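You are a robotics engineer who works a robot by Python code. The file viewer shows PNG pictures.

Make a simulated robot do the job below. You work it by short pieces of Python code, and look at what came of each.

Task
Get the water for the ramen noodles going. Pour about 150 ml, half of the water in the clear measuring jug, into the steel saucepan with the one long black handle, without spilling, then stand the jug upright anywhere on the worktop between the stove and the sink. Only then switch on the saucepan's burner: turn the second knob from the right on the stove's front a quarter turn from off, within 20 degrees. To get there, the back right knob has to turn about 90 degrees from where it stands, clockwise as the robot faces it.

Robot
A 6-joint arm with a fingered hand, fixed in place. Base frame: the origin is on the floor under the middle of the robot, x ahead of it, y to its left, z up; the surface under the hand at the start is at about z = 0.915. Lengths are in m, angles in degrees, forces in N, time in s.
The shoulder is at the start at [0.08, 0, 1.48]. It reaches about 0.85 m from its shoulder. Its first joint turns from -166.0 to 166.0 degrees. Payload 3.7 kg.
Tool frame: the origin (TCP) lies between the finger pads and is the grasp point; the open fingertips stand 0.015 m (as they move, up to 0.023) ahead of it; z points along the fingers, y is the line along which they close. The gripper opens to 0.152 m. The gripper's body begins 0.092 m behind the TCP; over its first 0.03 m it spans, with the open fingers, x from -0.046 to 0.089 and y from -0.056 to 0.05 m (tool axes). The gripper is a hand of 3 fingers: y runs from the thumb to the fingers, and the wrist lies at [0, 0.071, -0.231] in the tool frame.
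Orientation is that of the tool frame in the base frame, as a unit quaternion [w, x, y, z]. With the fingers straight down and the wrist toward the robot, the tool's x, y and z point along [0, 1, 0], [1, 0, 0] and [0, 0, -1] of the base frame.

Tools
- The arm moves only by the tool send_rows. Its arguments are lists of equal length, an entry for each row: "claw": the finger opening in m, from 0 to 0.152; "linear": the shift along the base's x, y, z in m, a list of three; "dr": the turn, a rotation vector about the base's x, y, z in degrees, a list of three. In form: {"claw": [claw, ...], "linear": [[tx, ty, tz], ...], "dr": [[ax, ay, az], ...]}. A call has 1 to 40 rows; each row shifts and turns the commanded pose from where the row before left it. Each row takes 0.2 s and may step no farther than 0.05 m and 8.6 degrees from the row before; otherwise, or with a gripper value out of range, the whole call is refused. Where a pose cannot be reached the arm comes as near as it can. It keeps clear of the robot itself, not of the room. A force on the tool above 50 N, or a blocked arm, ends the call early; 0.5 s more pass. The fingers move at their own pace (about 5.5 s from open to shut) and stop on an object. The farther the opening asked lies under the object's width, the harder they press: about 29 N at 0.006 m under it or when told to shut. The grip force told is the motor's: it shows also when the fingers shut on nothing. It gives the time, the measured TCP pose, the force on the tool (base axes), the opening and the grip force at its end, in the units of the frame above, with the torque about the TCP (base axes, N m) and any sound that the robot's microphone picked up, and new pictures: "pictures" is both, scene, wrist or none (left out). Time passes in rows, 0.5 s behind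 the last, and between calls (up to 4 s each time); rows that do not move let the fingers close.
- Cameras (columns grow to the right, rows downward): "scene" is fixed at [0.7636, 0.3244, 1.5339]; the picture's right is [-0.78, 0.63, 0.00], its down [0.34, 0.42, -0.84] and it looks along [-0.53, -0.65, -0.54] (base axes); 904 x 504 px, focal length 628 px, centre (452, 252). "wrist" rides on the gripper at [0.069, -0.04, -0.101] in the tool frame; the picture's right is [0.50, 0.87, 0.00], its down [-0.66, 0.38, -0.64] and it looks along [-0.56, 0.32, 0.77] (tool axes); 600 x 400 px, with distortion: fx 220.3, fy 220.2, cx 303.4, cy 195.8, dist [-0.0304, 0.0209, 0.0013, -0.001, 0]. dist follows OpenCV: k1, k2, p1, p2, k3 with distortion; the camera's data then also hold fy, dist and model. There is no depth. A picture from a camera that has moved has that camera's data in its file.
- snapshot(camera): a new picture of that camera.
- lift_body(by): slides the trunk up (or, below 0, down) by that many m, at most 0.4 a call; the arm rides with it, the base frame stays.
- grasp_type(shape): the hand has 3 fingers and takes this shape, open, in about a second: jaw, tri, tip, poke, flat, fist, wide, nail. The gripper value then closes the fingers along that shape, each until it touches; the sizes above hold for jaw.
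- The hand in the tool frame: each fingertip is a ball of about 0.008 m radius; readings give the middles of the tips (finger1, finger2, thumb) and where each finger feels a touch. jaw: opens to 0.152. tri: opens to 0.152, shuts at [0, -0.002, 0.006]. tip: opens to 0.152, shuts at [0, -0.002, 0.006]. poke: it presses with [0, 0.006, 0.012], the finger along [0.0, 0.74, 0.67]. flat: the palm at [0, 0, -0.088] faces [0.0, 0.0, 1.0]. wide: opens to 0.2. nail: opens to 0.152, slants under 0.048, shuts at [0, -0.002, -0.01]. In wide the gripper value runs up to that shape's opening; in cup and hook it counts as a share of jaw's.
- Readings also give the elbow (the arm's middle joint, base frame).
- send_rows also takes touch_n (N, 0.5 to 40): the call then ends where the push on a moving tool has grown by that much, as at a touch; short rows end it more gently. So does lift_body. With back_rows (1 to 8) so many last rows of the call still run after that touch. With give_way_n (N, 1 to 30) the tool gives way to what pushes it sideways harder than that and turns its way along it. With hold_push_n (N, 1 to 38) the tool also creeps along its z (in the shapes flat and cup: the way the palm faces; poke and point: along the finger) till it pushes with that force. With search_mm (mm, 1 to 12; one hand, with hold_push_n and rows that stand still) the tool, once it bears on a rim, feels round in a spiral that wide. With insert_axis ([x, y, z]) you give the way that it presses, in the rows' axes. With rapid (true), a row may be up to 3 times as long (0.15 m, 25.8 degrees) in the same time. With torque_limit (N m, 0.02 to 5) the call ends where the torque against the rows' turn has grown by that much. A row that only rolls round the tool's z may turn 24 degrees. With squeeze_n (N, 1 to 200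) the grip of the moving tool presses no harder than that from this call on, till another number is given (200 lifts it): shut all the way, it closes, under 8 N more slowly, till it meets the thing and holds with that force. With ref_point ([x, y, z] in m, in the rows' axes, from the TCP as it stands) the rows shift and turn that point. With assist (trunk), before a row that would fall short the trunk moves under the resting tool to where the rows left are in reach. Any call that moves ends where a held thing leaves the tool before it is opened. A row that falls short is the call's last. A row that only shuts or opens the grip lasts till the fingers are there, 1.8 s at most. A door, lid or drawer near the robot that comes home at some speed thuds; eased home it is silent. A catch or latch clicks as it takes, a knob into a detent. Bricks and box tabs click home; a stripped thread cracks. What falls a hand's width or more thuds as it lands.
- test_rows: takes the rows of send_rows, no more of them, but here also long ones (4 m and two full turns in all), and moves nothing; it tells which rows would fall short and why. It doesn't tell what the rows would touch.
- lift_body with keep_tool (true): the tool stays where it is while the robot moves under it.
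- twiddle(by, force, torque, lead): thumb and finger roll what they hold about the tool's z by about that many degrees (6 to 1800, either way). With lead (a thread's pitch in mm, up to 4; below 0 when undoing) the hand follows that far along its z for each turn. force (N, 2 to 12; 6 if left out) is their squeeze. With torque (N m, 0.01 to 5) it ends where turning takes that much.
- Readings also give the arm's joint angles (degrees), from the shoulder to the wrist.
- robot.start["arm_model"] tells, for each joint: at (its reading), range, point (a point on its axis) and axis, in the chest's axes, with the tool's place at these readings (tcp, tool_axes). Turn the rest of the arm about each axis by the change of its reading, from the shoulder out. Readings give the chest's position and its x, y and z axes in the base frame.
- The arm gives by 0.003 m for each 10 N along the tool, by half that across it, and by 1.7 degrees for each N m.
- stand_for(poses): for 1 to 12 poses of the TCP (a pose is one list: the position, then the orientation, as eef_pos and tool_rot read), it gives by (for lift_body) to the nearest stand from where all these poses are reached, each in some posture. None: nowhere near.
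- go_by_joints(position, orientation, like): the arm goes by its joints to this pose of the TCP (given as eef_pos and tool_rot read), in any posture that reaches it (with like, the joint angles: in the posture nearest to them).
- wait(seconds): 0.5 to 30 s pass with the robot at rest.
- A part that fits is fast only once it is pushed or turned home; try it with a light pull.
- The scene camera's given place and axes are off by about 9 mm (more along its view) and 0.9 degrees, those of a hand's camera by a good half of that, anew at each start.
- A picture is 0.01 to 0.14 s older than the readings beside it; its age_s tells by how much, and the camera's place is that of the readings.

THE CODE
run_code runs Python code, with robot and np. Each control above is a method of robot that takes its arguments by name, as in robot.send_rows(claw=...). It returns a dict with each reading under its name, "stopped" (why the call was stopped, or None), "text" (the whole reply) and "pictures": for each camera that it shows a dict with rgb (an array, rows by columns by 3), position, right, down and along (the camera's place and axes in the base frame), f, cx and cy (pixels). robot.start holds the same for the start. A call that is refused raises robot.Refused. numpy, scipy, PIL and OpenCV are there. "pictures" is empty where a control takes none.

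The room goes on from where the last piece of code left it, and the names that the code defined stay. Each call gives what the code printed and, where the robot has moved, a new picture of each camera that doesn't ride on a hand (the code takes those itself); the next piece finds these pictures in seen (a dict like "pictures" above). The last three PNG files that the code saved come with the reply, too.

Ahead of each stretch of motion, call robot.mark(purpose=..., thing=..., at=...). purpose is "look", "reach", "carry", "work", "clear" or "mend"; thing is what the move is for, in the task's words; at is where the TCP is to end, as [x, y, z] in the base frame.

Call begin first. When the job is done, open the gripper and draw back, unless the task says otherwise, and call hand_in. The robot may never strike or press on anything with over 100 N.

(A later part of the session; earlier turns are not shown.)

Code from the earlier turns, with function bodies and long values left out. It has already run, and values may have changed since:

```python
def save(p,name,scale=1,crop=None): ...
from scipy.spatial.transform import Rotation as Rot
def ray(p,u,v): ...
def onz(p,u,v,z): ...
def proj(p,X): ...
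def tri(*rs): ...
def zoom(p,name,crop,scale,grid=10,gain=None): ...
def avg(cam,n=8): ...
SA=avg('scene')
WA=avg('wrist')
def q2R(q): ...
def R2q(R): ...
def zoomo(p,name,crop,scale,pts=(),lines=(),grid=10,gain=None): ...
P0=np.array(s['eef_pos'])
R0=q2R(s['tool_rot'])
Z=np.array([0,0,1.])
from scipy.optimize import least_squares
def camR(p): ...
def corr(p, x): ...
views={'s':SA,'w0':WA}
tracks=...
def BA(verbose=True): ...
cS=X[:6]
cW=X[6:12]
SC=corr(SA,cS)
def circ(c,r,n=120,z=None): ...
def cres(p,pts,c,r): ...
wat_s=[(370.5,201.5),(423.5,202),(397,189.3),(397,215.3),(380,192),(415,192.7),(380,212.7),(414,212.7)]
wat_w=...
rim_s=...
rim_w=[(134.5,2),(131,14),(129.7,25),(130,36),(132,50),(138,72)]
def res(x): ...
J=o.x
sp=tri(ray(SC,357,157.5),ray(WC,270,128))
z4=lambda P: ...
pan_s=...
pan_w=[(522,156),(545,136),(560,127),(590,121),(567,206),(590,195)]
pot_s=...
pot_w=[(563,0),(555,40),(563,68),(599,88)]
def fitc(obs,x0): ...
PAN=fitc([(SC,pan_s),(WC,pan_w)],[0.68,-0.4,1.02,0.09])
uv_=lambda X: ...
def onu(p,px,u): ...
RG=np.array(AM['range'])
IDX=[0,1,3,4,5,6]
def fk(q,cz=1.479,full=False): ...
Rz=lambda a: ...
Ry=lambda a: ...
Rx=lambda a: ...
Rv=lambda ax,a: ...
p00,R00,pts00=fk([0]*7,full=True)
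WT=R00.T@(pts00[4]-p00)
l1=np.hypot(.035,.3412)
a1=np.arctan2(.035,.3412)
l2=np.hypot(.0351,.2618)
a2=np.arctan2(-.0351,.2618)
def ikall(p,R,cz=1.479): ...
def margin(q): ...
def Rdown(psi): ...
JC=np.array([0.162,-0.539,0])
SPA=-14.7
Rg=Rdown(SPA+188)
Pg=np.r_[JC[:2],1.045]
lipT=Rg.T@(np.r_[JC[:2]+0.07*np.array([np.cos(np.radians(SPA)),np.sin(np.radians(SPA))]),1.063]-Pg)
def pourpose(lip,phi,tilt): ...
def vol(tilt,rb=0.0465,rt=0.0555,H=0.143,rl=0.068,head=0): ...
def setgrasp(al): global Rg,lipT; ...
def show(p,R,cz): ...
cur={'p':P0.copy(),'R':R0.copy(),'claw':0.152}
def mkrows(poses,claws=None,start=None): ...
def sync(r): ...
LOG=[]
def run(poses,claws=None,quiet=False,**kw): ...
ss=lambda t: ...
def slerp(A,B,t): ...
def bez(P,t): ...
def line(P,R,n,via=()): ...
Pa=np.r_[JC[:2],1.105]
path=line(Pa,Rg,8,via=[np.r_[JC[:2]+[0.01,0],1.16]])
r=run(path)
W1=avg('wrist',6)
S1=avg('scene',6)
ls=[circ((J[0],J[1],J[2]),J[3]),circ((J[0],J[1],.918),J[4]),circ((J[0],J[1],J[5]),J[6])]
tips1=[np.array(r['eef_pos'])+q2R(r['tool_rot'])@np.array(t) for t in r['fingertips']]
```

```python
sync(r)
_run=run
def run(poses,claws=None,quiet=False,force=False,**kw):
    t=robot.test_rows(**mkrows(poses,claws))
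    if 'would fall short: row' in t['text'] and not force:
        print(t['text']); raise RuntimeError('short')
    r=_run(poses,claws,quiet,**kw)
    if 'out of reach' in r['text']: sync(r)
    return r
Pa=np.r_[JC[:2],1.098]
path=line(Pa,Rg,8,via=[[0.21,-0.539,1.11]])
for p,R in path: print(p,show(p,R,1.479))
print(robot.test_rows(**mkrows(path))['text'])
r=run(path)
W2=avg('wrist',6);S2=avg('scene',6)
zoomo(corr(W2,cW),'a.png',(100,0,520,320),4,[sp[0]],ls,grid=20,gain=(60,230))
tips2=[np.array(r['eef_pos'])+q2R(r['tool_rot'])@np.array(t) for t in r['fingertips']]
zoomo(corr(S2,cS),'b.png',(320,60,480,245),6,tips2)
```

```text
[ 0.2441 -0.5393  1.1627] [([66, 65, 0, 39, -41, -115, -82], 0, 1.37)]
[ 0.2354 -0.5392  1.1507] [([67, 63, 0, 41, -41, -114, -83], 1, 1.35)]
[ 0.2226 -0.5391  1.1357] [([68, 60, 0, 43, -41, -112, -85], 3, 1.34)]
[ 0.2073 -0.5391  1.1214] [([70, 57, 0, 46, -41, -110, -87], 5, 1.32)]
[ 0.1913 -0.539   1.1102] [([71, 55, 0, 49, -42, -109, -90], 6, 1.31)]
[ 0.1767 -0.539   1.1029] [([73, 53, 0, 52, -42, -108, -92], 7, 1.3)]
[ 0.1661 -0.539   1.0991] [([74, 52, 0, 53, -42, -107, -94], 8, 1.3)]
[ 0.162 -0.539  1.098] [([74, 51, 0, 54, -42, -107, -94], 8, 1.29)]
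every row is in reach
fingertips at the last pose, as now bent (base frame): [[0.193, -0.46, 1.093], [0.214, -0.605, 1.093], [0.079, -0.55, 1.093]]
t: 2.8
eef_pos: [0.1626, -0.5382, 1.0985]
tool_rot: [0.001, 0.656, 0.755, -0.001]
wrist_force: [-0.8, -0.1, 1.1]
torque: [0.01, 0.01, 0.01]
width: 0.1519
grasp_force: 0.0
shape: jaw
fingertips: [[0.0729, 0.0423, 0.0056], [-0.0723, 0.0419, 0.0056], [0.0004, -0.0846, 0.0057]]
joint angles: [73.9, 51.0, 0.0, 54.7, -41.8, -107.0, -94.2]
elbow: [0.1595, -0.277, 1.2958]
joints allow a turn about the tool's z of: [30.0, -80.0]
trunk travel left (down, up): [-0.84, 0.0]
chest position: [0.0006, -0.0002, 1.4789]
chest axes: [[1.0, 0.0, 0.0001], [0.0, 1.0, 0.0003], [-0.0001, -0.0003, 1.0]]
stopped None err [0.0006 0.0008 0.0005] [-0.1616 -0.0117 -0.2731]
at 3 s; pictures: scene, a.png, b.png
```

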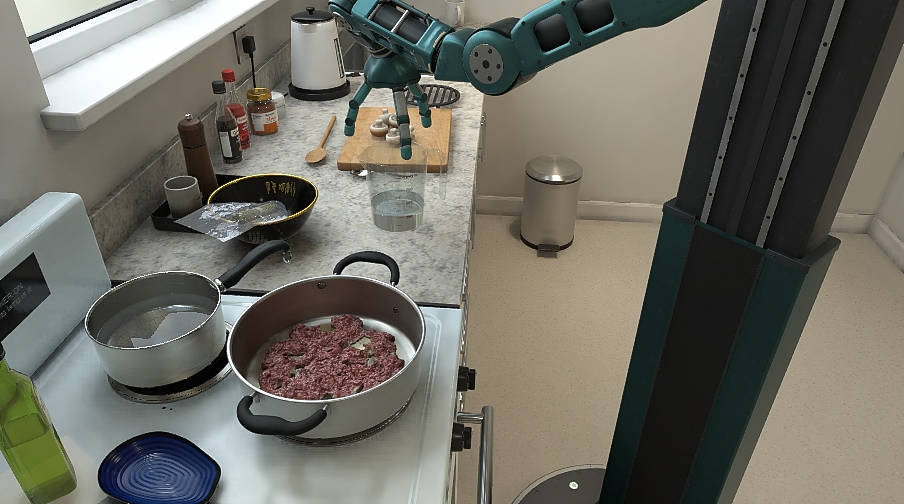

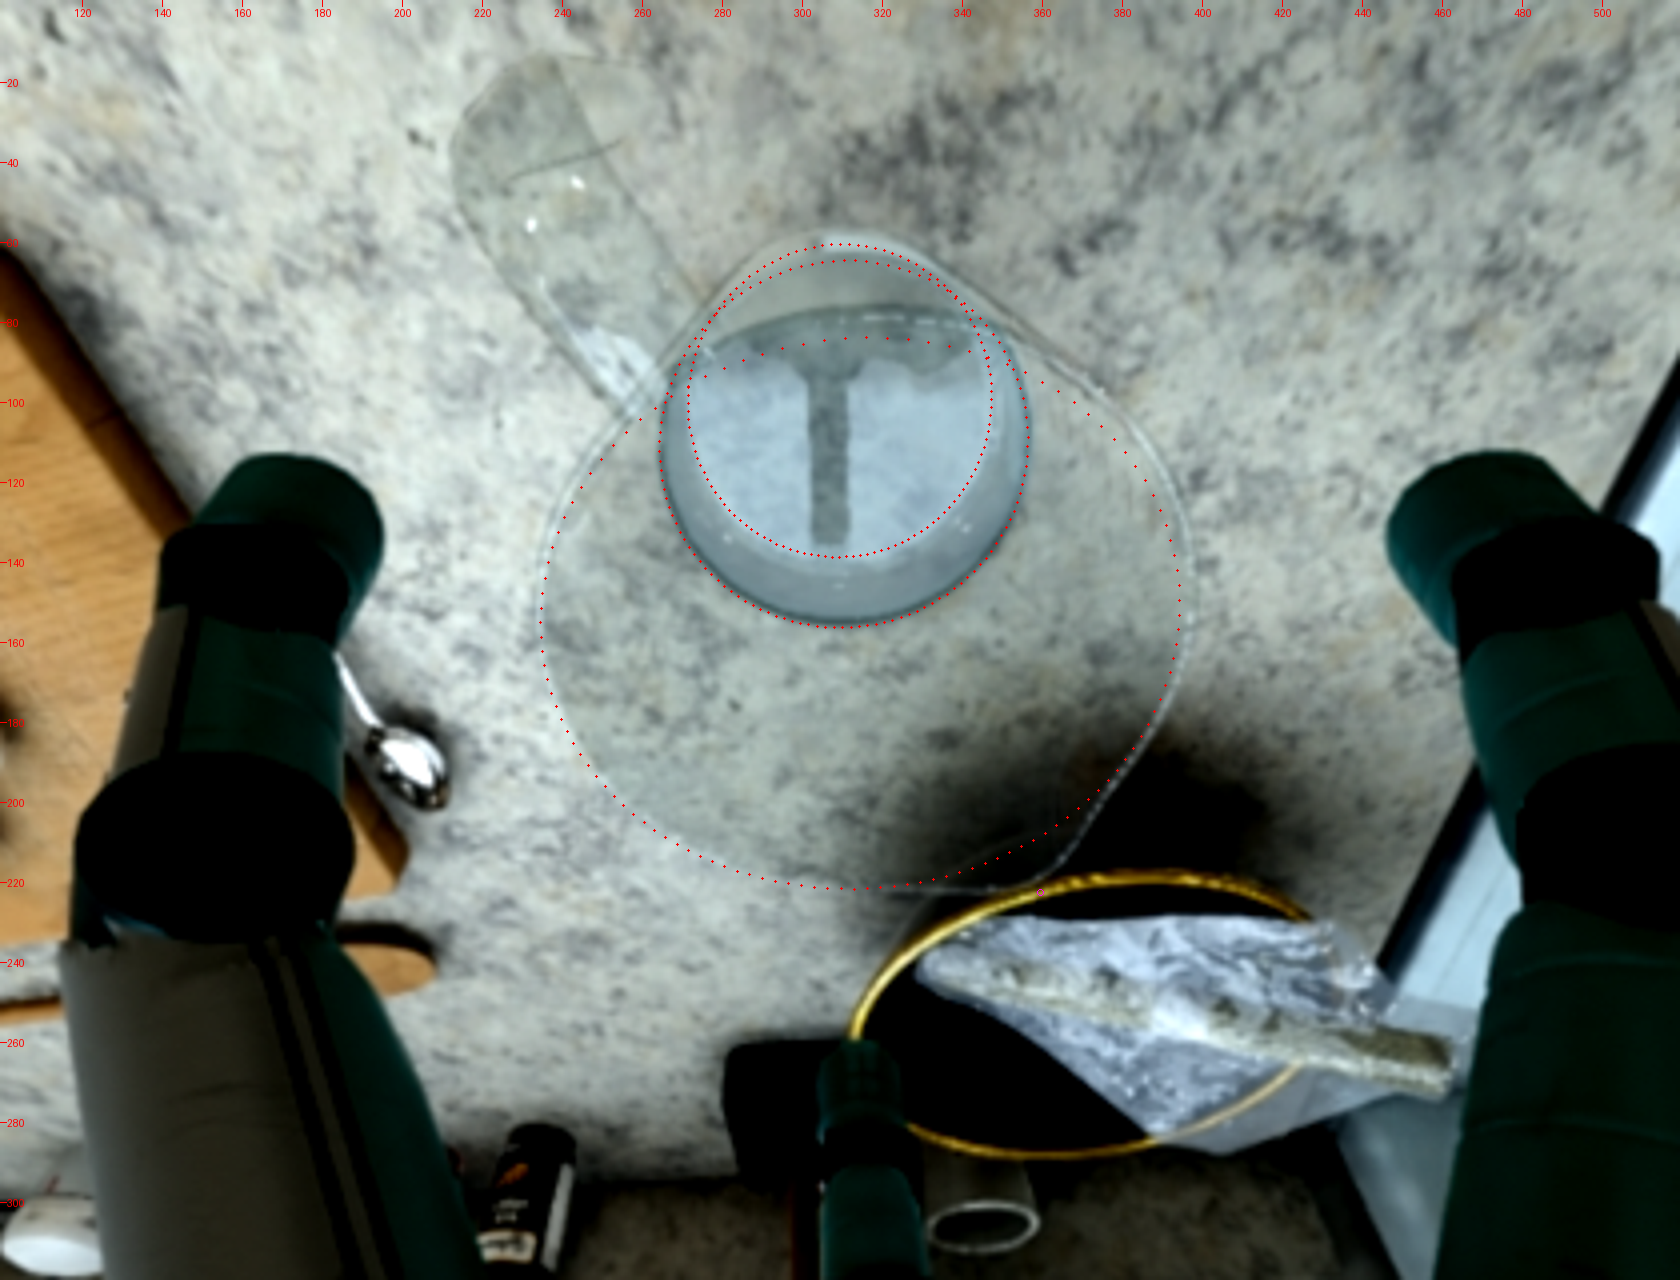

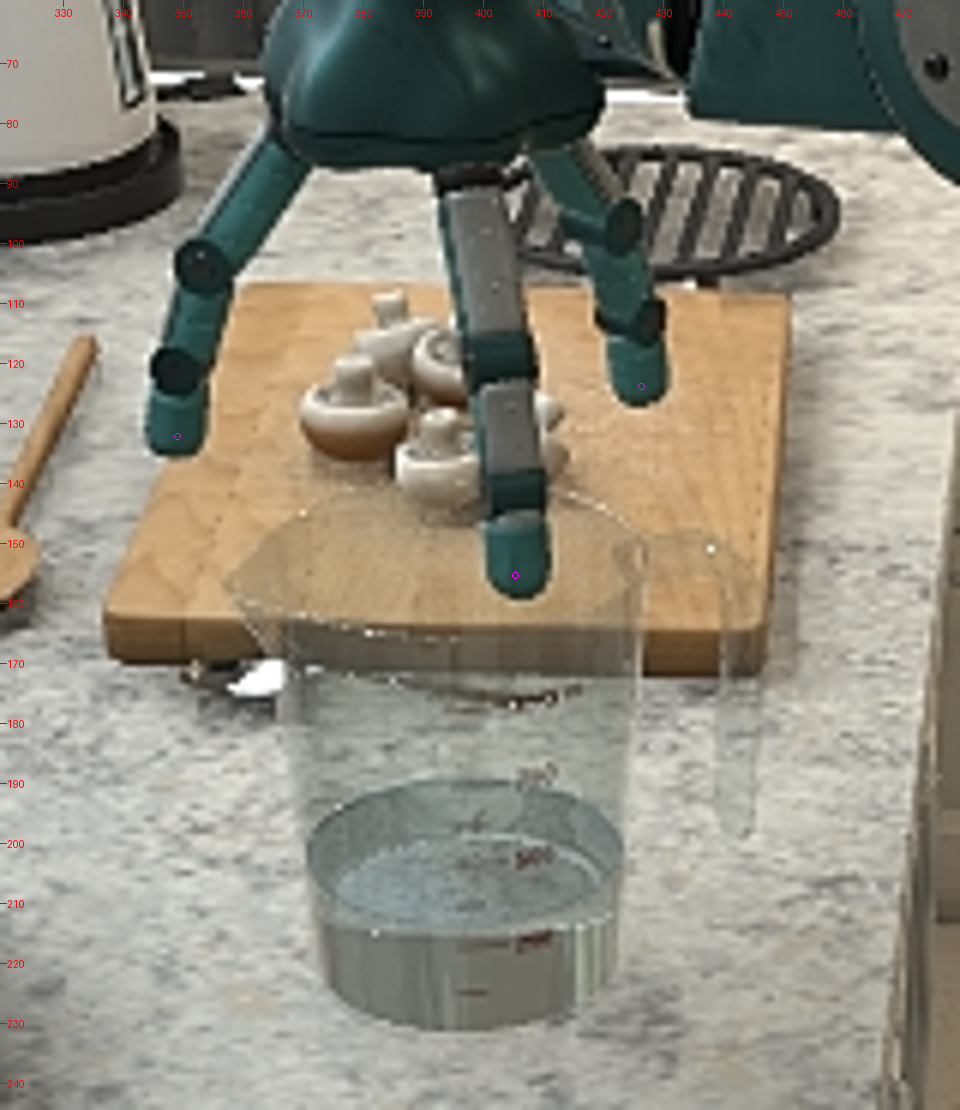

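```python
views['w2']=W2
tracks[1]['w2']=(405,287.5);tracks[10]['w2']=(345,305)
X=BA(False);cS=X[:6];cW=X[6:12]
SC=corr(SA,cS);WC=corr(WA,cW);W2C=corr(W2,cW)
rim_w2=[(233,150),(235.5,126),(246,108),(258,95.5),(290,80.5),(320,76),(350,82),(375,96),(391,115),(398.5,140),(394.5,168),(239,177),(300,221.5)]
wat_w2=[(264.3,110),(357,110),(310,156),(277,142),(343,143)]
print(fitc([(SC,rim_s),(WC,rim_w),(W2C,rim_w2)],[0.162,-0.539,1.062,0.058]))
print(fitc([(SC,wat_s),(WC,wat_w),(W2C,wat_w2)],[0.162,-0.539,.96,0.05]))
RIM=fitc([(SC,rim_s),(WC,rim_w),(W2C,rim_w2)],[0.162,-0.539,1.062,0.058])
pol=lambda P:(round(float(np.degrees(np.arctan2(P[1]-RIM[1],P[0]-RIM[0]))),1),round(float(np.hypot(P[1]-RIM[1],P[0]-RIM[0])),4),round(float(P[2]),4))
sp=tri(ray(SC,357,157.5),ray(WC,270,128),ray(W2C,360,219));print('spout',sp,pol(sp[0]))
for px in [(254,101),(237,80),(214,50),(283,83),(262,55),(240,15)]:
    print(px,pol(onz(W2C,*px,1.053)))
b=robot.wait(seconds=3);print(b['text'])
```

```text
scene [-0.001   0.0081 -0.0103] [-0.1093  1.5649  0.0764] wrist [-0.0089 -0.0089 -0.003 ] [-0.4782  0.2884  0.2516] yaw -44.86305387318497
sd [0.0046 0.002  0.0072 0.0011 0.0038 0.0025 0.0016 0.0016 0.0016 0.0044
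 0.0051 0.0042 0.0049]
[ 0.1635 -0.539   1.0582  0.0604] [ 0.5  1.8  1.8  2.   2.   1.5  1.1 -2.5 -2.8 -2.7  1.5 -3.  -2.6 -2.2
 -2.  -1.5  0.2 -0.   2.5  2.5  2.7  0.5  0.6 -0.1  0.3  0.5  0.1 -0.3
 -0.5  1.4]
[ 0.1635 -0.539   1.0582  0.0604]
[ 0.1628 -0.5398  0.959   0.05  ] [-1.2  1.9  0.7  0.5  0.6  0.9 -0.2  1.8 -0.7 -0.  -0.1  0.5 -0.7 -0.2
  0.5 -0.  -0.   0.5  0.6  0.2 -0.1 -1.  -0.9 -0.9 -0.   0.6 -0.2 -0.5
  0.7]
[ 0.1628 -0.5398  0.959   0.05  ]
[ 0.1635 -0.539   1.0582  0.0604] [ 0.5  1.8  1.8  2.   2.   1.5  1.1 -2.5 -2.8 -2.7  1.5 -3.  -2.6 -2.2
 -2.  -1.5  0.2 -0.   2.5  2.5  2.7  0.5  0.6 -0.1  0.3  0.5  0.1 -0.3
 -0.5  1.4]
spout (array([ 0.23  , -0.5569,  1.0634]), [np.float64(0.00077283009233256), np.float64(0.0012805882799626473), np.float64(0.0018252303417628348)]) (-15.1, 0.0688, 1.0634)
(254, 101) (169.8, 0.0606, 1.053)
(237, 80) (168.4, 0.0754, 1.053)
(214, 50) (166.9, 0.0934, 1.053)
(283, 83) (149.0, 0.0597, 1.053)
(262, 55) (152.7, 0.0774, 1.053)
(240, 15) (153.3, 0.097, 1.053)
t: 5.8
eef_pos: [0.1617, -0.5379, 1.0985]
tool_rot: [0.001, 0.656, 0.755, -0.002]
wrist_force: [0.5, -1.1, 0.4]
mean force: [-0.03, 0.02, 0.06]
torque: [-0.02, 0.02, 0.01]
width: 0.1519
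grasp_force: 0.1
shape: jaw
fingertips: [[0.0729, 0.0423, 0.0056], [-0.0723, 0.0419, 0.0056], [0.0004, -0.0846, 0.0057]]
joint angles: [73.9, 51.1, 0.0, 54.6, -41.9, -107.0, -94.1]
elbow: [0.1618, -0.2762, 1.2938]
trunk travel left (down, up): [-0.84, 0.0]
chest position: [0.0008, -0.0001, 1.479]
chest axes: [[1.0, 0.0, 0.0], [0.0, 1.0, 0.0002], [0.0, -0.0002, 1.0]]
at 6 s; pictures: scene
```

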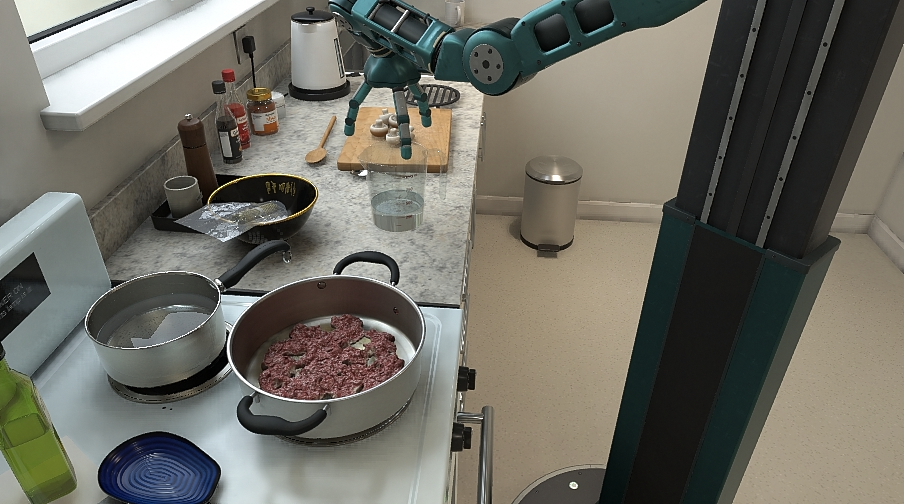

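```python
for z in (1.058,1.061,1.064):
    Pz=np.array([onz(W2C,*px,z) for px in rim_w2])
    o=least_squares(lambda x:np.hypot(Pz[:,0]-x[0],Pz[:,1]-x[1])-x[2],[.16,-.54,.06]);RIM=np.r_[o.x[:2],z,o.x[2]]
    print(RIM,np.round(o.fun*1000,1))
    print('  spout',[pol(onz(W2C,*px,z))[:2] for px in [(330,222),(345,222),(354,221.5),(360,219),(365,214.5),(372,204),(380,193),(388,181)]])
    print('  handle',[pol(onz(W2C,*px,z-0.008))[:2] for px in [(254,101),(237,80),(214,50),(283,83),(262,55),(240,15)]])
zoom(W2,'a.png',(200,0,410,240),5,gain=(40,220))
```

```text
[ 0.1634 -0.5395  1.058   0.061 ] [-0.9  0.7  0.7  0.8 -0.2 -0.1 -0.3 -0.   0.1 -0.1 -0.4 -1.4  1.1]
  spout [(-37.2, 0.0639), (-25.9, 0.0689), (-19.7, 0.0724), (-14.9, 0.0725), (-9.7, 0.0702), (0.6, 0.0642), (12.3, 0.0612), (24.5, 0.0604)]
  handle [(170.4, 0.0603), (168.8, 0.0754), (167.3, 0.0938), (149.0, 0.0593), (152.8, 0.0773), (153.4, 0.0974)]
[ 0.1621 -0.538   1.061   0.0597] [-0.9  0.7  0.7  0.8 -0.2 -0.1 -0.3 -0.   0.1 -0.1 -0.4 -1.4  1. ]
  spout [(-37.2, 0.0625), (-25.9, 0.0674), (-19.7, 0.0708), (-14.9, 0.0709), (-9.7, 0.0687), (0.6, 0.0628), (12.3, 0.0599), (24.5, 0.0591)]
  handle [(170.4, 0.059), (168.9, 0.0738), (167.3, 0.0918), (149.1, 0.0579), (152.9, 0.0756), (153.4, 0.0953)]
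[ 0.1607 -0.5366  1.064   0.0584] [-0.9  0.7  0.7  0.8 -0.2 -0.1 -0.3 -0.   0.1 -0.1 -0.4 -1.4  1. ]
  spout [(-37.2, 0.0611), (-25.9, 0.0659), (-19.7, 0.0692), (-14.9, 0.0694), (-9.7, 0.0672), (0.6, 0.0614), (12.3, 0.0585), (24.5, 0.0578)]
  handle [(170.5, 0.0577), (168.9, 0.0722), (167.3, 0.0898), (149.1, 0.0566), (152.9, 0.074), (153.4, 0.0932)]
at 6 s; pictures: a.png
```

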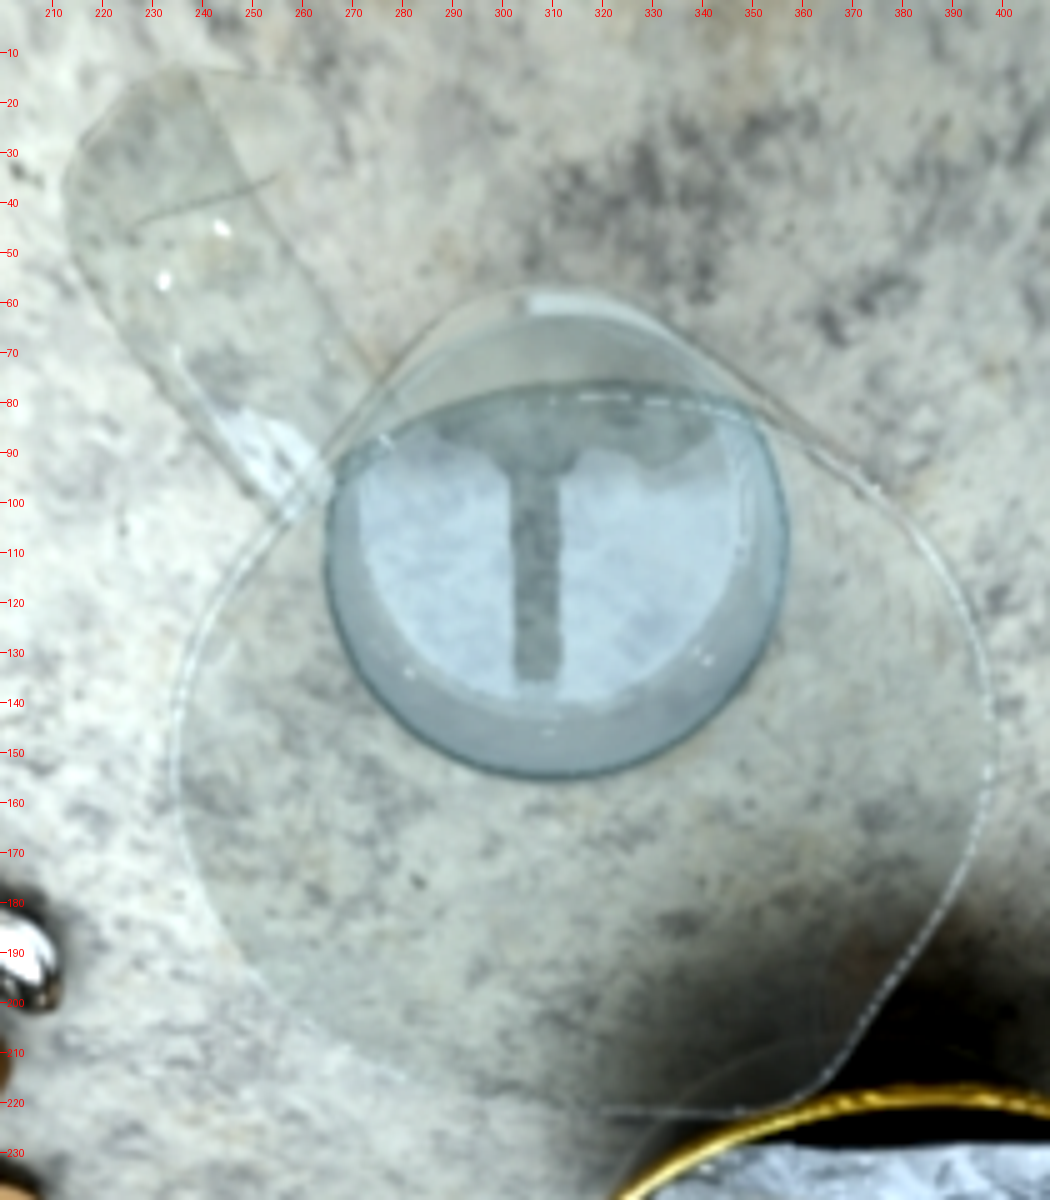

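```python
JC=np.array([0.1615,-0.5378,0]);SPA=-18.;Pg=np.r_[JC[:2],1.045];setgrasp(113)
yaw=np.radians(-44.9);U=np.array([np.cos(yaw),np.sin(yaw),0]);V=np.array([-np.sin(yaw),np.cos(yaw),0])
PAN=fitc([(SC,pan_s),(WC,pan_w)],[0.68,-0.4,1.02,0.09]);POT=fitc([(SC,pot_s),(WC,pot_w)],[0.5,-0.25,1.02,0.12])
from scipy.spatial import cKDTree
def seg(a,b,n=20): return np.linspace(a,b,n)
def mkobs():
    global OBS
    pan_h=np.r_[seg([0.555,-0.44,1.005],[0.47,-0.445,1.03]),seg([0.47,-0.445,1.03],[0.43,-0.447,1.02])]
    pot_h=np.array([onz(SC,*px,1.025) for px in [(335,268),(345,256),(360,251),(380,252),(395,260),(398,275),(238,405),(245,428),(280,434),(320,422)]])
    panel=np.array([U*0.911+V*v+Z*z for v in np.arange(0,0.7,0.005) for z in np.arange(0.92,1.111,0.005)])
    bowl=np.r_[np.array([onz(SC,*px,0.99) for px in [(208,203),(230,181),(270,173),(305,179),(317,192),(300,213),(260,224)]]),[[0.4974,-0.5354,1.005],[0.526,-0.684,0.99]]]
    OBS={k:cKDTree(v) for k,v in dict(pan=circ(PAN[:3],PAN[3]),pot=circ(POT[:3],POT[3]),panh=pan_h,poth=pot_h,panel=panel,bowl=bowl).items()}
mkobs()
def mkjug():
    global JT
    jp=np.concatenate([circ((JC[0],JC[1],z),0.049+0.01*(z-.915)/.147,36) for z in np.linspace(.915,1.062,16)])
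    JT=np.r_[(jp-Pg)@Rg,[lipT],[[.078*np.cos(a),.078*np.sin(a),z] for a in np.radians([30,150,270]) for z in (.014,-.02,-.05)]]
mkjug()
def clear(p,R):
    P=p+JT@R.T; d={k:round(float(t.query(P)[0].min()),3) for k,t in OBS.items()}
    return {k:v for k,v in d.items() if v<0.07},round(float(P[:,2].min()),3)
def jR(phi,t): return Rz(phi)@Ry(t)@Rz(-SPA)@Rg
def rep(path,cz):
    for p,R in path:
        print(np.round(p,3),'tilt',round(np.degrees(np.arccos(min(1,-R[2,2])))),[x for x in show(p,R,cz) if x[0][5]<0],clear(p,R))
from scipy.interpolate import PchipInterpolator,CubicSpline
def keypath(keys,n,ease=ss):
    keys=np.array(keys,float);f=PchipInterpolator(keys[:,0],keys[:,1:])
    out=[]
    for i in range(n):
        x=f(ease((i+1)/n));out.append((x[:3],jR(x[3],x[4])))
    return out
PHI=85;LIP=np.array([0.612,-0.440,1.062])
pp,RR=pourpose(LIP+[0,0,0.005],PHI,52);print(pp)
k1=[[0,*Pg,SPA,0],[0.12,Pg[0]+0.002,Pg[1],1.10,SPA+2,0],[0.4,0.25,-0.52,1.175,10,3],[0.7,0.38,-0.48,1.195,42,15],[1,0.50,-0.44,1.19,66,30]]
p1=keypath(k1,20);rep(p1,1.479)
k2=[[0,0.50,-0.44,1.19,66,30],[0.6,0.585,-0.465,1.165,80,45],[1,*pp,PHI,52]]
for cz in (1.32,1.28):
    print(cz);p2=keypath(k2,10);rep(p2,cz)
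    rep([pourpose(LIP,PHI,t) for t in (55,60,65,70,74)],cz)
```

```text
[ 0.6379 -0.4335  1.0047  0.084 ] [ 0.2 -1.7 -0.6  1.2  0.1 -0.3 -1.3 -0.8  0.4 -1.3 -0.6 -0.3  0.3  0.1
 -1.6  2.2  3.6 -0.8  2.2  1. ]
[ 0.4839 -0.2419  1.0053  0.1263] [-0.7 -2.3  0.7  0.4  0.   0.1 -1.1 -1.   2.   1.8  0.8 -0.8 -0.9 -1.3
 -1.8 -0.   0.8  2.9]
[ 0.607  -0.4971  1.1111]
[ 0.162 -0.538  1.049] tilt 0 [([74, 52, 0, 43, -40, -100, -84], 15, 1.29)] ({}, 0.919)
[ 0.162 -0.538  1.059] tilt 0 [([74, 51, 0, 45, -40, -102, -86], 13, 1.29)] ({}, 0.929)
[ 0.162 -0.538  1.075] tilt 0 [([74, 51, 0, 49, -41, -105, -89], 10, 1.29)] ({}, 0.945)
[ 0.163 -0.538  1.094] tilt 0 [([74, 52, 0, 53, -42, -107, -92], 8, 1.29)] ({}, 0.964)
[ 0.167 -0.537  1.113] tilt 0 [([73, 52, 0, 56, -42, -109, -96], 6, 1.3)] ({}, 0.983)
[ 0.18  -0.535  1.133] tilt 0 [([72, 52, 0, 60, -43, -110, -101], 5, 1.3)] ({}, 1.002)
[ 0.203 -0.53   1.152] tilt 1 [([69, 52, 0, 64, -44, -110, -107], 5, 1.3)] ({}, 1.021)
[ 0.232 -0.524  1.168] tilt 2 [([66, 53, 0, 66, -45, -110, -113], 5, 1.3)] ({}, 1.036)
[ 0.259 -0.518  1.178] tilt 4 [([62, 53, 0, 68, -46, -108, -118], 7, 1.3)] ({}, 1.045)
[ 0.29  -0.509  1.185] tilt 6 [([58, 53, 0, 69, -47, -106, -123], 9, 1.3)] ({}, 1.051)
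[ 0.324 -0.498  1.191] tilt 9 [([53, 52, 0, 70, -49, -103, -127], 12, 1.3)] ({}, 1.055)
[ 0.358 -0.487  1.194] tilt 13 [([49, 52, 0, 70, -51, -100, -130], 15, 1.3)] ({}, 1.057)
[ 0.388 -0.478  1.195] tilt 16 [([44, 51, 0, 70, -52, -96, -132], 19, 1.29)] ({'panh': 0.055}, 1.057)
[ 0.415 -0.469  1.195] tilt 19 [([41, 51, 0, 69, -54, -93, -133], 22, 1.29)] ({'panh': 0.043}, 1.056)
[ 0.439 -0.461  1.194] tilt 22 [([38, 51, 0, 68, -55, -89, -134], 26, 1.29)] ({'panh': 0.037}, 1.056)
[ 0.46  -0.454  1.194] tilt 24 [([35, 50, 0, 67, -57, -86, -134], 29, 1.29)] ({'panh': 0.032}, 1.055)
[ 0.477 -0.448  1.192] tilt 27 [([33, 50, 0, 66, -59, -84, -133], 31, 1.29)] ({'panh': 0.029, 'bowl': 0.069}, 1.054)
[ 0.489 -0.444  1.191] tilt 28 [([32, 50, 0, 65, -60, -82, -133], 33, 1.29)] ({'panh': 0.027}, 1.054)
[ 0.497 -0.441  1.19 ] tilt 30 [([31, 50, 0, 64, -61, -80, -132], 35, 1.29)] ({'panh': 0.027}, 1.053)
[ 0.5  -0.44  1.19] tilt 30 [([30, 50, 0, 63, -61, -80, -132], 35, 1.29)] ({'panh': 0.027}, 1.053)
1.32
[ 0.505 -0.441  1.19 ] tilt 31 [([30, 64, 0, 68, -60, -89, -149], 23, 1.2)] ({'pan': 0.069, 'panh': 0.03}, 1.053)
[ 0.519 -0.442  1.189] tilt 33 [([29, 65, 0, 66, -61, -85, -148], 24, 1.2)] ({'pan': 0.063, 'panh': 0.037}, 1.053)
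[ 0.538 -0.446  1.186] tilt 36 [([28, 65, 0, 62, -62, -81, -147], 25, 1.21)] ({'pan': 0.056, 'panh': 0.049}, 1.052)
[ 0.559 -0.452  1.18 ] tilt 39 [([27, 64, 0, 58, -64, -75, -144], 28, 1.2)] ({'pan': 0.049, 'panh': 0.062, 'bowl': 0.066}, 1.048)
[ 0.576 -0.46   1.171] tilt 43 [([26, 64, 0, 54, -67, -69, -141], 31, 1.2)] ({'pan': 0.043, 'bowl': 0.061}, 1.043)
[ 0.589 -0.468  1.161] tilt 46 [([26, 64, 0, 51, -70, -64, -137], 35, 1.2)] ({'pan': 0.039, 'panel': 0.065, 'bowl': 0.061}, 1.036)
[ 0.598 -0.478  1.146] tilt 49 [([27, 63, 0, 46, -74, -60, -132], 40, 1.2)] ({'pan': 0.036, 'panel': 0.047, 'bowl': 0.063}, 1.023)
[ 0.604 -0.487  1.129] tilt 50 [([27, 63, 0, 41, -78, -56, -126], 39, 1.2)] ({'pan': 0.03, 'panel': 0.034, 'bowl': 0.067}, 1.008)
[ 0.606 -0.494  1.116] tilt 52 [([28, 64, 0, 36, -82, -54, -120], 34, 1.2)] ({'pan': 0.024, 'panel': 0.025, 'bowl': 0.068}, 0.997)
[ 0.607 -0.497  1.111] tilt 52 [([28, 64, 0, 34, -84, -53, -118], 32, 1.2)] ({'pan': 0.022, 'panel': 0.022, 'bowl': 0.068}, 0.992)
[ 0.607 -0.495  1.109] tilt 55 [([27, 63, 0, 34, -89, -53, -115], 32, 1.19)] ({'pan': 0.023, 'panel': 0.022, 'bowl': 0.069}, 0.994)
[ 0.608 -0.49   1.114] tilt 60 [([26, 61, 0, 34, -96, -54, -110], 32, 1.19)] ({'pan': 0.031, 'panel': 0.022}, 1.006)
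[ 0.608 -0.486  1.118] tilt 65 [([25, 60, 0, 32, -103, -55, -106], 30, 1.18)] ({'pan': 0.038, 'panel': 0.022}, 1.019)
[ 0.608 -0.481  1.122] tilt 70 [([25, 60, 0, 29, -111, -57, -100], 27, 1.18)] ({'pan': 0.046, 'panel': 0.023}, 1.031)
[ 0.609 -0.476  1.124] tilt 74 [([24, 60, 0, 25, -118, -60, -95], 23, 1.18)] ({'pan': 0.052, 'panel': 0.025}, 1.041)
1.28
[ 0.505 -0.441  1.19 ] tilt 31 [([30, 69, 0, 66, -60, -90, -152], 20, 1.19)] ({'pan': 0.069, 'panh': 0.03}, 1.053)
[ 0.519 -0.442  1.189] tilt 33 [([29, 69, 0, 64, -61, -87, -151], 21, 1.19)] ({'pan': 0.063, 'panh': 0.037}, 1.053)
[ 0.538 -0.446  1.186] tilt 36 [([28, 69, 0, 61, -62, -82, -150], 22, 1.19)] ({'pan': 0.056, 'panh': 0.049}, 1.052)
[ 0.559 -0.452  1.18 ] tilt 39 [([27, 69, 0, 58, -63, -77, -147], 25, 1.19)] ({'pan': 0.049, 'panh': 0.062, 'bowl': 0.066}, 1.048)
[ 0.576 -0.46   1.171] tilt 43 [([26, 68, 0, 54, -65, -71, -145], 27, 1.19)] ({'pan': 0.043, 'bowl': 0.061}, 1.043)
[ 0.589 -0.468  1.161] tilt 46 [([26, 67, 0, 52, -68, -66, -142], 30, 1.18)] ({'pan': 0.039, 'panel': 0.065, 'bowl': 0.061}, 1.036)
[ 0.598 -0.478  1.146] tilt 49 [([27, 66, 0, 48, -71, -61, -138], 34, 1.17)] ({'pan': 0.036, 'panel': 0.047, 'bowl': 0.063}, 1.023)
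[ 0.604 -0.487  1.129] tilt 50 [([27, 65, 0, 45, -74, -57, -133], 39, 1.17)] ({'pan': 0.03, 'panel': 0.034, 'bowl': 0.067}, 1.008)
[ 0.606 -0.494  1.116] tilt 52 [([28, 65, 0, 41, -77, -55, -129], 39, 1.17)] ({'pan': 0.024, 'panel': 0.025, 'bowl': 0.068}, 0.997)
[ 0.607 -0.497  1.111] tilt 52 [([28, 65, 0, 40, -78, -54, -127], 38, 1.17)] ({'pan': 0.022, 'panel': 0.022, 'bowl': 0.068}, 0.992)
[ 0.607 -0.495  1.109] tilt 55 [([27, 63, 0, 41, -83, -54, -124], 39, 1.16)] ({'pan': 0.023, 'panel': 0.022, 'bowl': 0.069}, 0.994)
[ 0.608 -0.49   1.114] tilt 60 [([26, 61, 0, 42, -90, -53, -121], 40, 1.15)] ({'pan': 0.031, 'panel': 0.022}, 1.006)
[ 0.608 -0.486  1.118] tilt 65 [([25, 60, 0, 42, -97, -53, -116], 40, 1.14)] ({'pan': 0.038, 'panel': 0.022}, 1.019)
[ 0.608 -0.481  1.122] tilt 70 [([25, 59, 0, 40, -105, -54, -112], 38, 1.13)] ({'pan': 0.046, 'panel': 0.023}, 1.031)
[ 0.609 -0.476  1.124] tilt 74 [([24, 58, 0, 39, -111, -55, -107], 37, 1.13)] ({'pan': 0.052, 'panel': 0.025}, 1.041)
at 6 s; pictures: none, as the robot has not moved
```

```python
robot.mark(purpose='reach',thing='clear measuring jug',at=Pg.tolist())
path=line(Pg,Rg,6)
r=run(path,np.linspace(0.150,0.142,6),quiet=True)
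print(r['wrist_force'],r['width'],[k for k in r])
assert not r['stopped'] and np.linalg.norm(r['wrist_force'])<4
r=run([(Pg,Rg)]*3,0.100,squeeze_n=22)
W3=avg('wrist',4);S3=avg('scene',4)
zoom(W3,'a.png',(100,0,520,320),3,grid=20)
zoom(S3,'b.png',(330,80,470,245),6)
```

```text
stopped None err [ 0.0006  0.0002 -0.0001] [0.0774 0.0845 0.1058]
[0.0, 0.5, 0.2] 0.1391 ['stopped', 'text', 't', 'eef_pos', 'tool_rot', 'wrist_force', 'torque', 'width', 'grasp_force', 'shape', 'fingertips', 'joint angles', 'elbow', "joints allow a turn about the tool's z of", 'trunk travel left (down, up)', 'chest position', 'chest axes', 'pictures']
t: 8.9
eef_pos: [0.1623, -0.5378, 1.0453]
tool_rot: [0.0, 0.675, 0.738, 0.0]
wrist_force: [0.2, -0.3, 0.2]
mean force: [0.06, -0.34, -0.19]
torque: [0.03, -0.1, -0.02]
width: 0.1133
grasp_force: 22.0
shape: jaw
fingertips: [[0.0535, 0.0313, 0.008], [-0.0539, 0.0314, 0.0068], [-0.0005, -0.0663, 0.0074]]
touch: [[0.0491, 0.0285, 0.0054], [-0.0504, 0.029, 0.0062], [0.0014, -0.0604, -0.0151]]
joint angles: [74.0, 51.6, 0.0, 42.1, -39.8, -99.8, -84.0]
elbow: [0.1579, -0.2765, 1.2946]
joints allow a turn about the tool's z of: [10.0, -80.0]
trunk travel left (down, up): [-0.84, 0.0]
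chest position: [0.001, -0.0001, 1.479]
chest axes: [[1.0, 0.0, -0.0001], [0.0, 1.0, 0.0002], [0.0001, -0.0002, 1.0]]
stopped None err [0.0008 0.     0.0003] [0.     0.     0.1058]
at 9 s; pictures: scene, a.png, b.png
```

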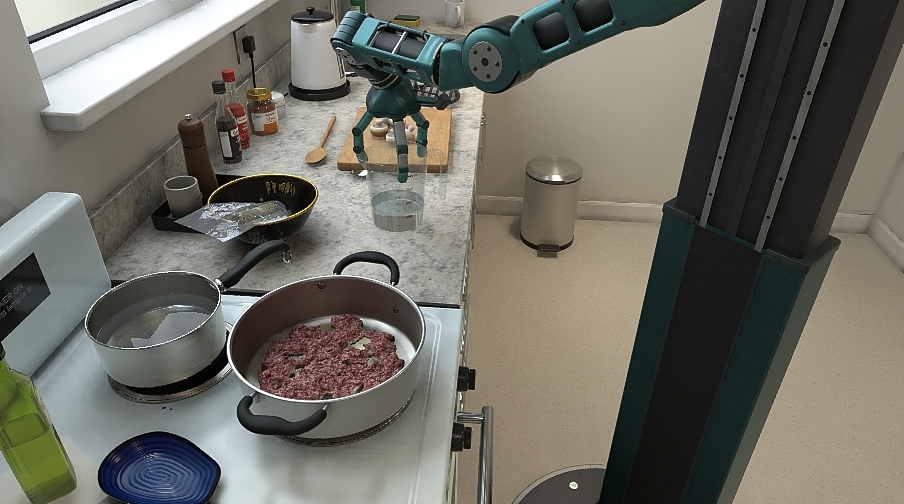

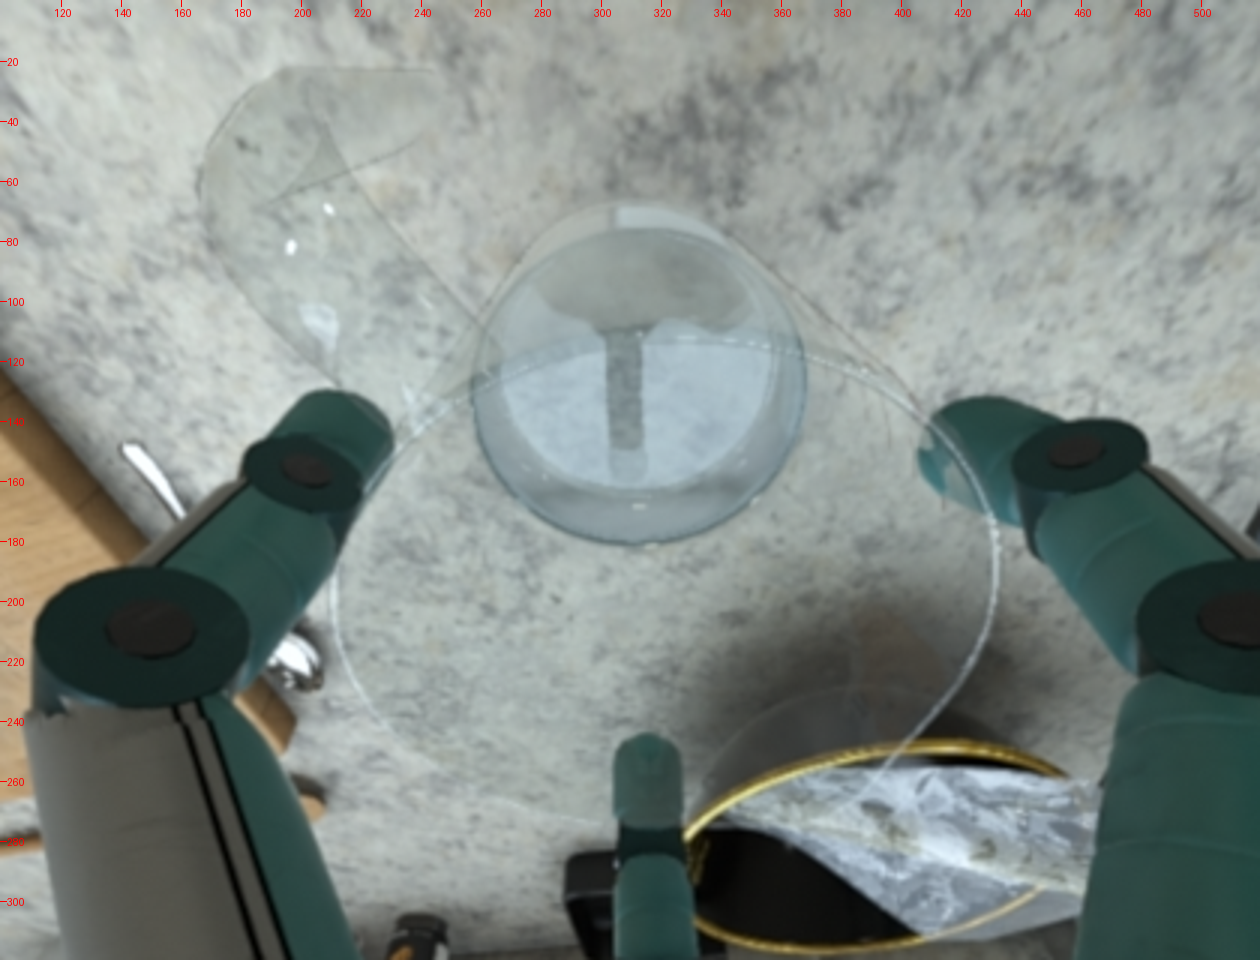

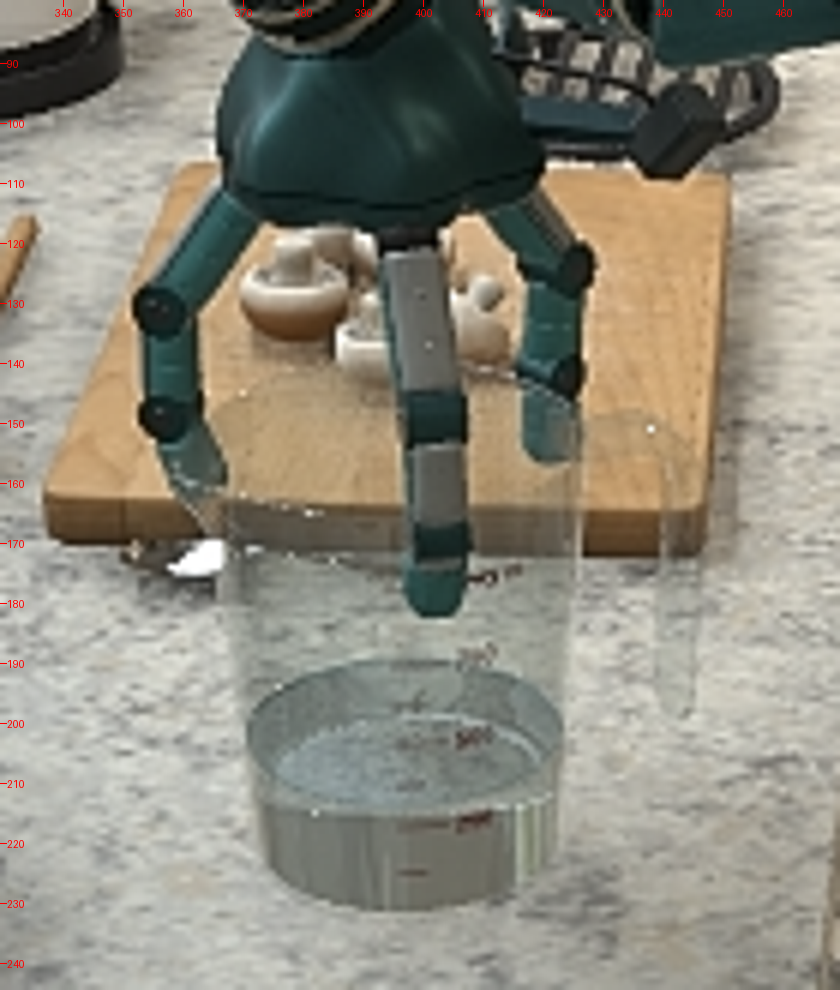

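```python
robot.mark(purpose='carry',thing='clear measuring jug',at=[0.607,-0.497,1.111])
r=run(line(Pg+[0,0,0.05],jR(SPA+2,0),6))
W4=avg('wrist',4);S4=avg('scene',4)
zoom(W4,'a.png',(100,0,520,320),3,grid=20)
zoom(S4,'b.png',(330,60,470,245),6)
```

```text
t: 10.6
eef_pos: [0.1614, -0.5378, 1.0973]
tool_rot: [-0.002, 0.663, 0.749, 0.001]
wrist_force: [-1.0, 0.2, -5.1]
torque: [0.01, 0.01, 0.0]
width: 0.1132
grasp_force: 22.2
shape: jaw
fingertips: [[0.0535, 0.0313, 0.008], [-0.0539, 0.0314, 0.0068], [-0.0005, -0.0663, 0.0074]]
touch: [[0.0502, 0.0281, 0.0057], [-0.0498, 0.0291, 0.0055], [0.0011, -0.0618, -0.0139]]
joint angles: [74.0, 51.4, 0.0, 53.4, -41.6, -107.3, -93.0]
elbow: [0.1587, -0.2755, 1.2946]
joints allow a turn about the tool's z of: [30.0, -80.0]
trunk travel left (down, up): [-0.84, 0.0]
chest position: [-0.0007, -0.0013, 1.4794]
chest axes: [[1.0, 0.0, -0.0001], [0.0, 1.0, 0.0007], [0.0001, -0.0007, 1.0]]
stopped None err [-0.0001  0.      0.0023] [ 0.2376  0.0957 -0.0292]
at 11 s; pictures: scene, a.png, b.png
```

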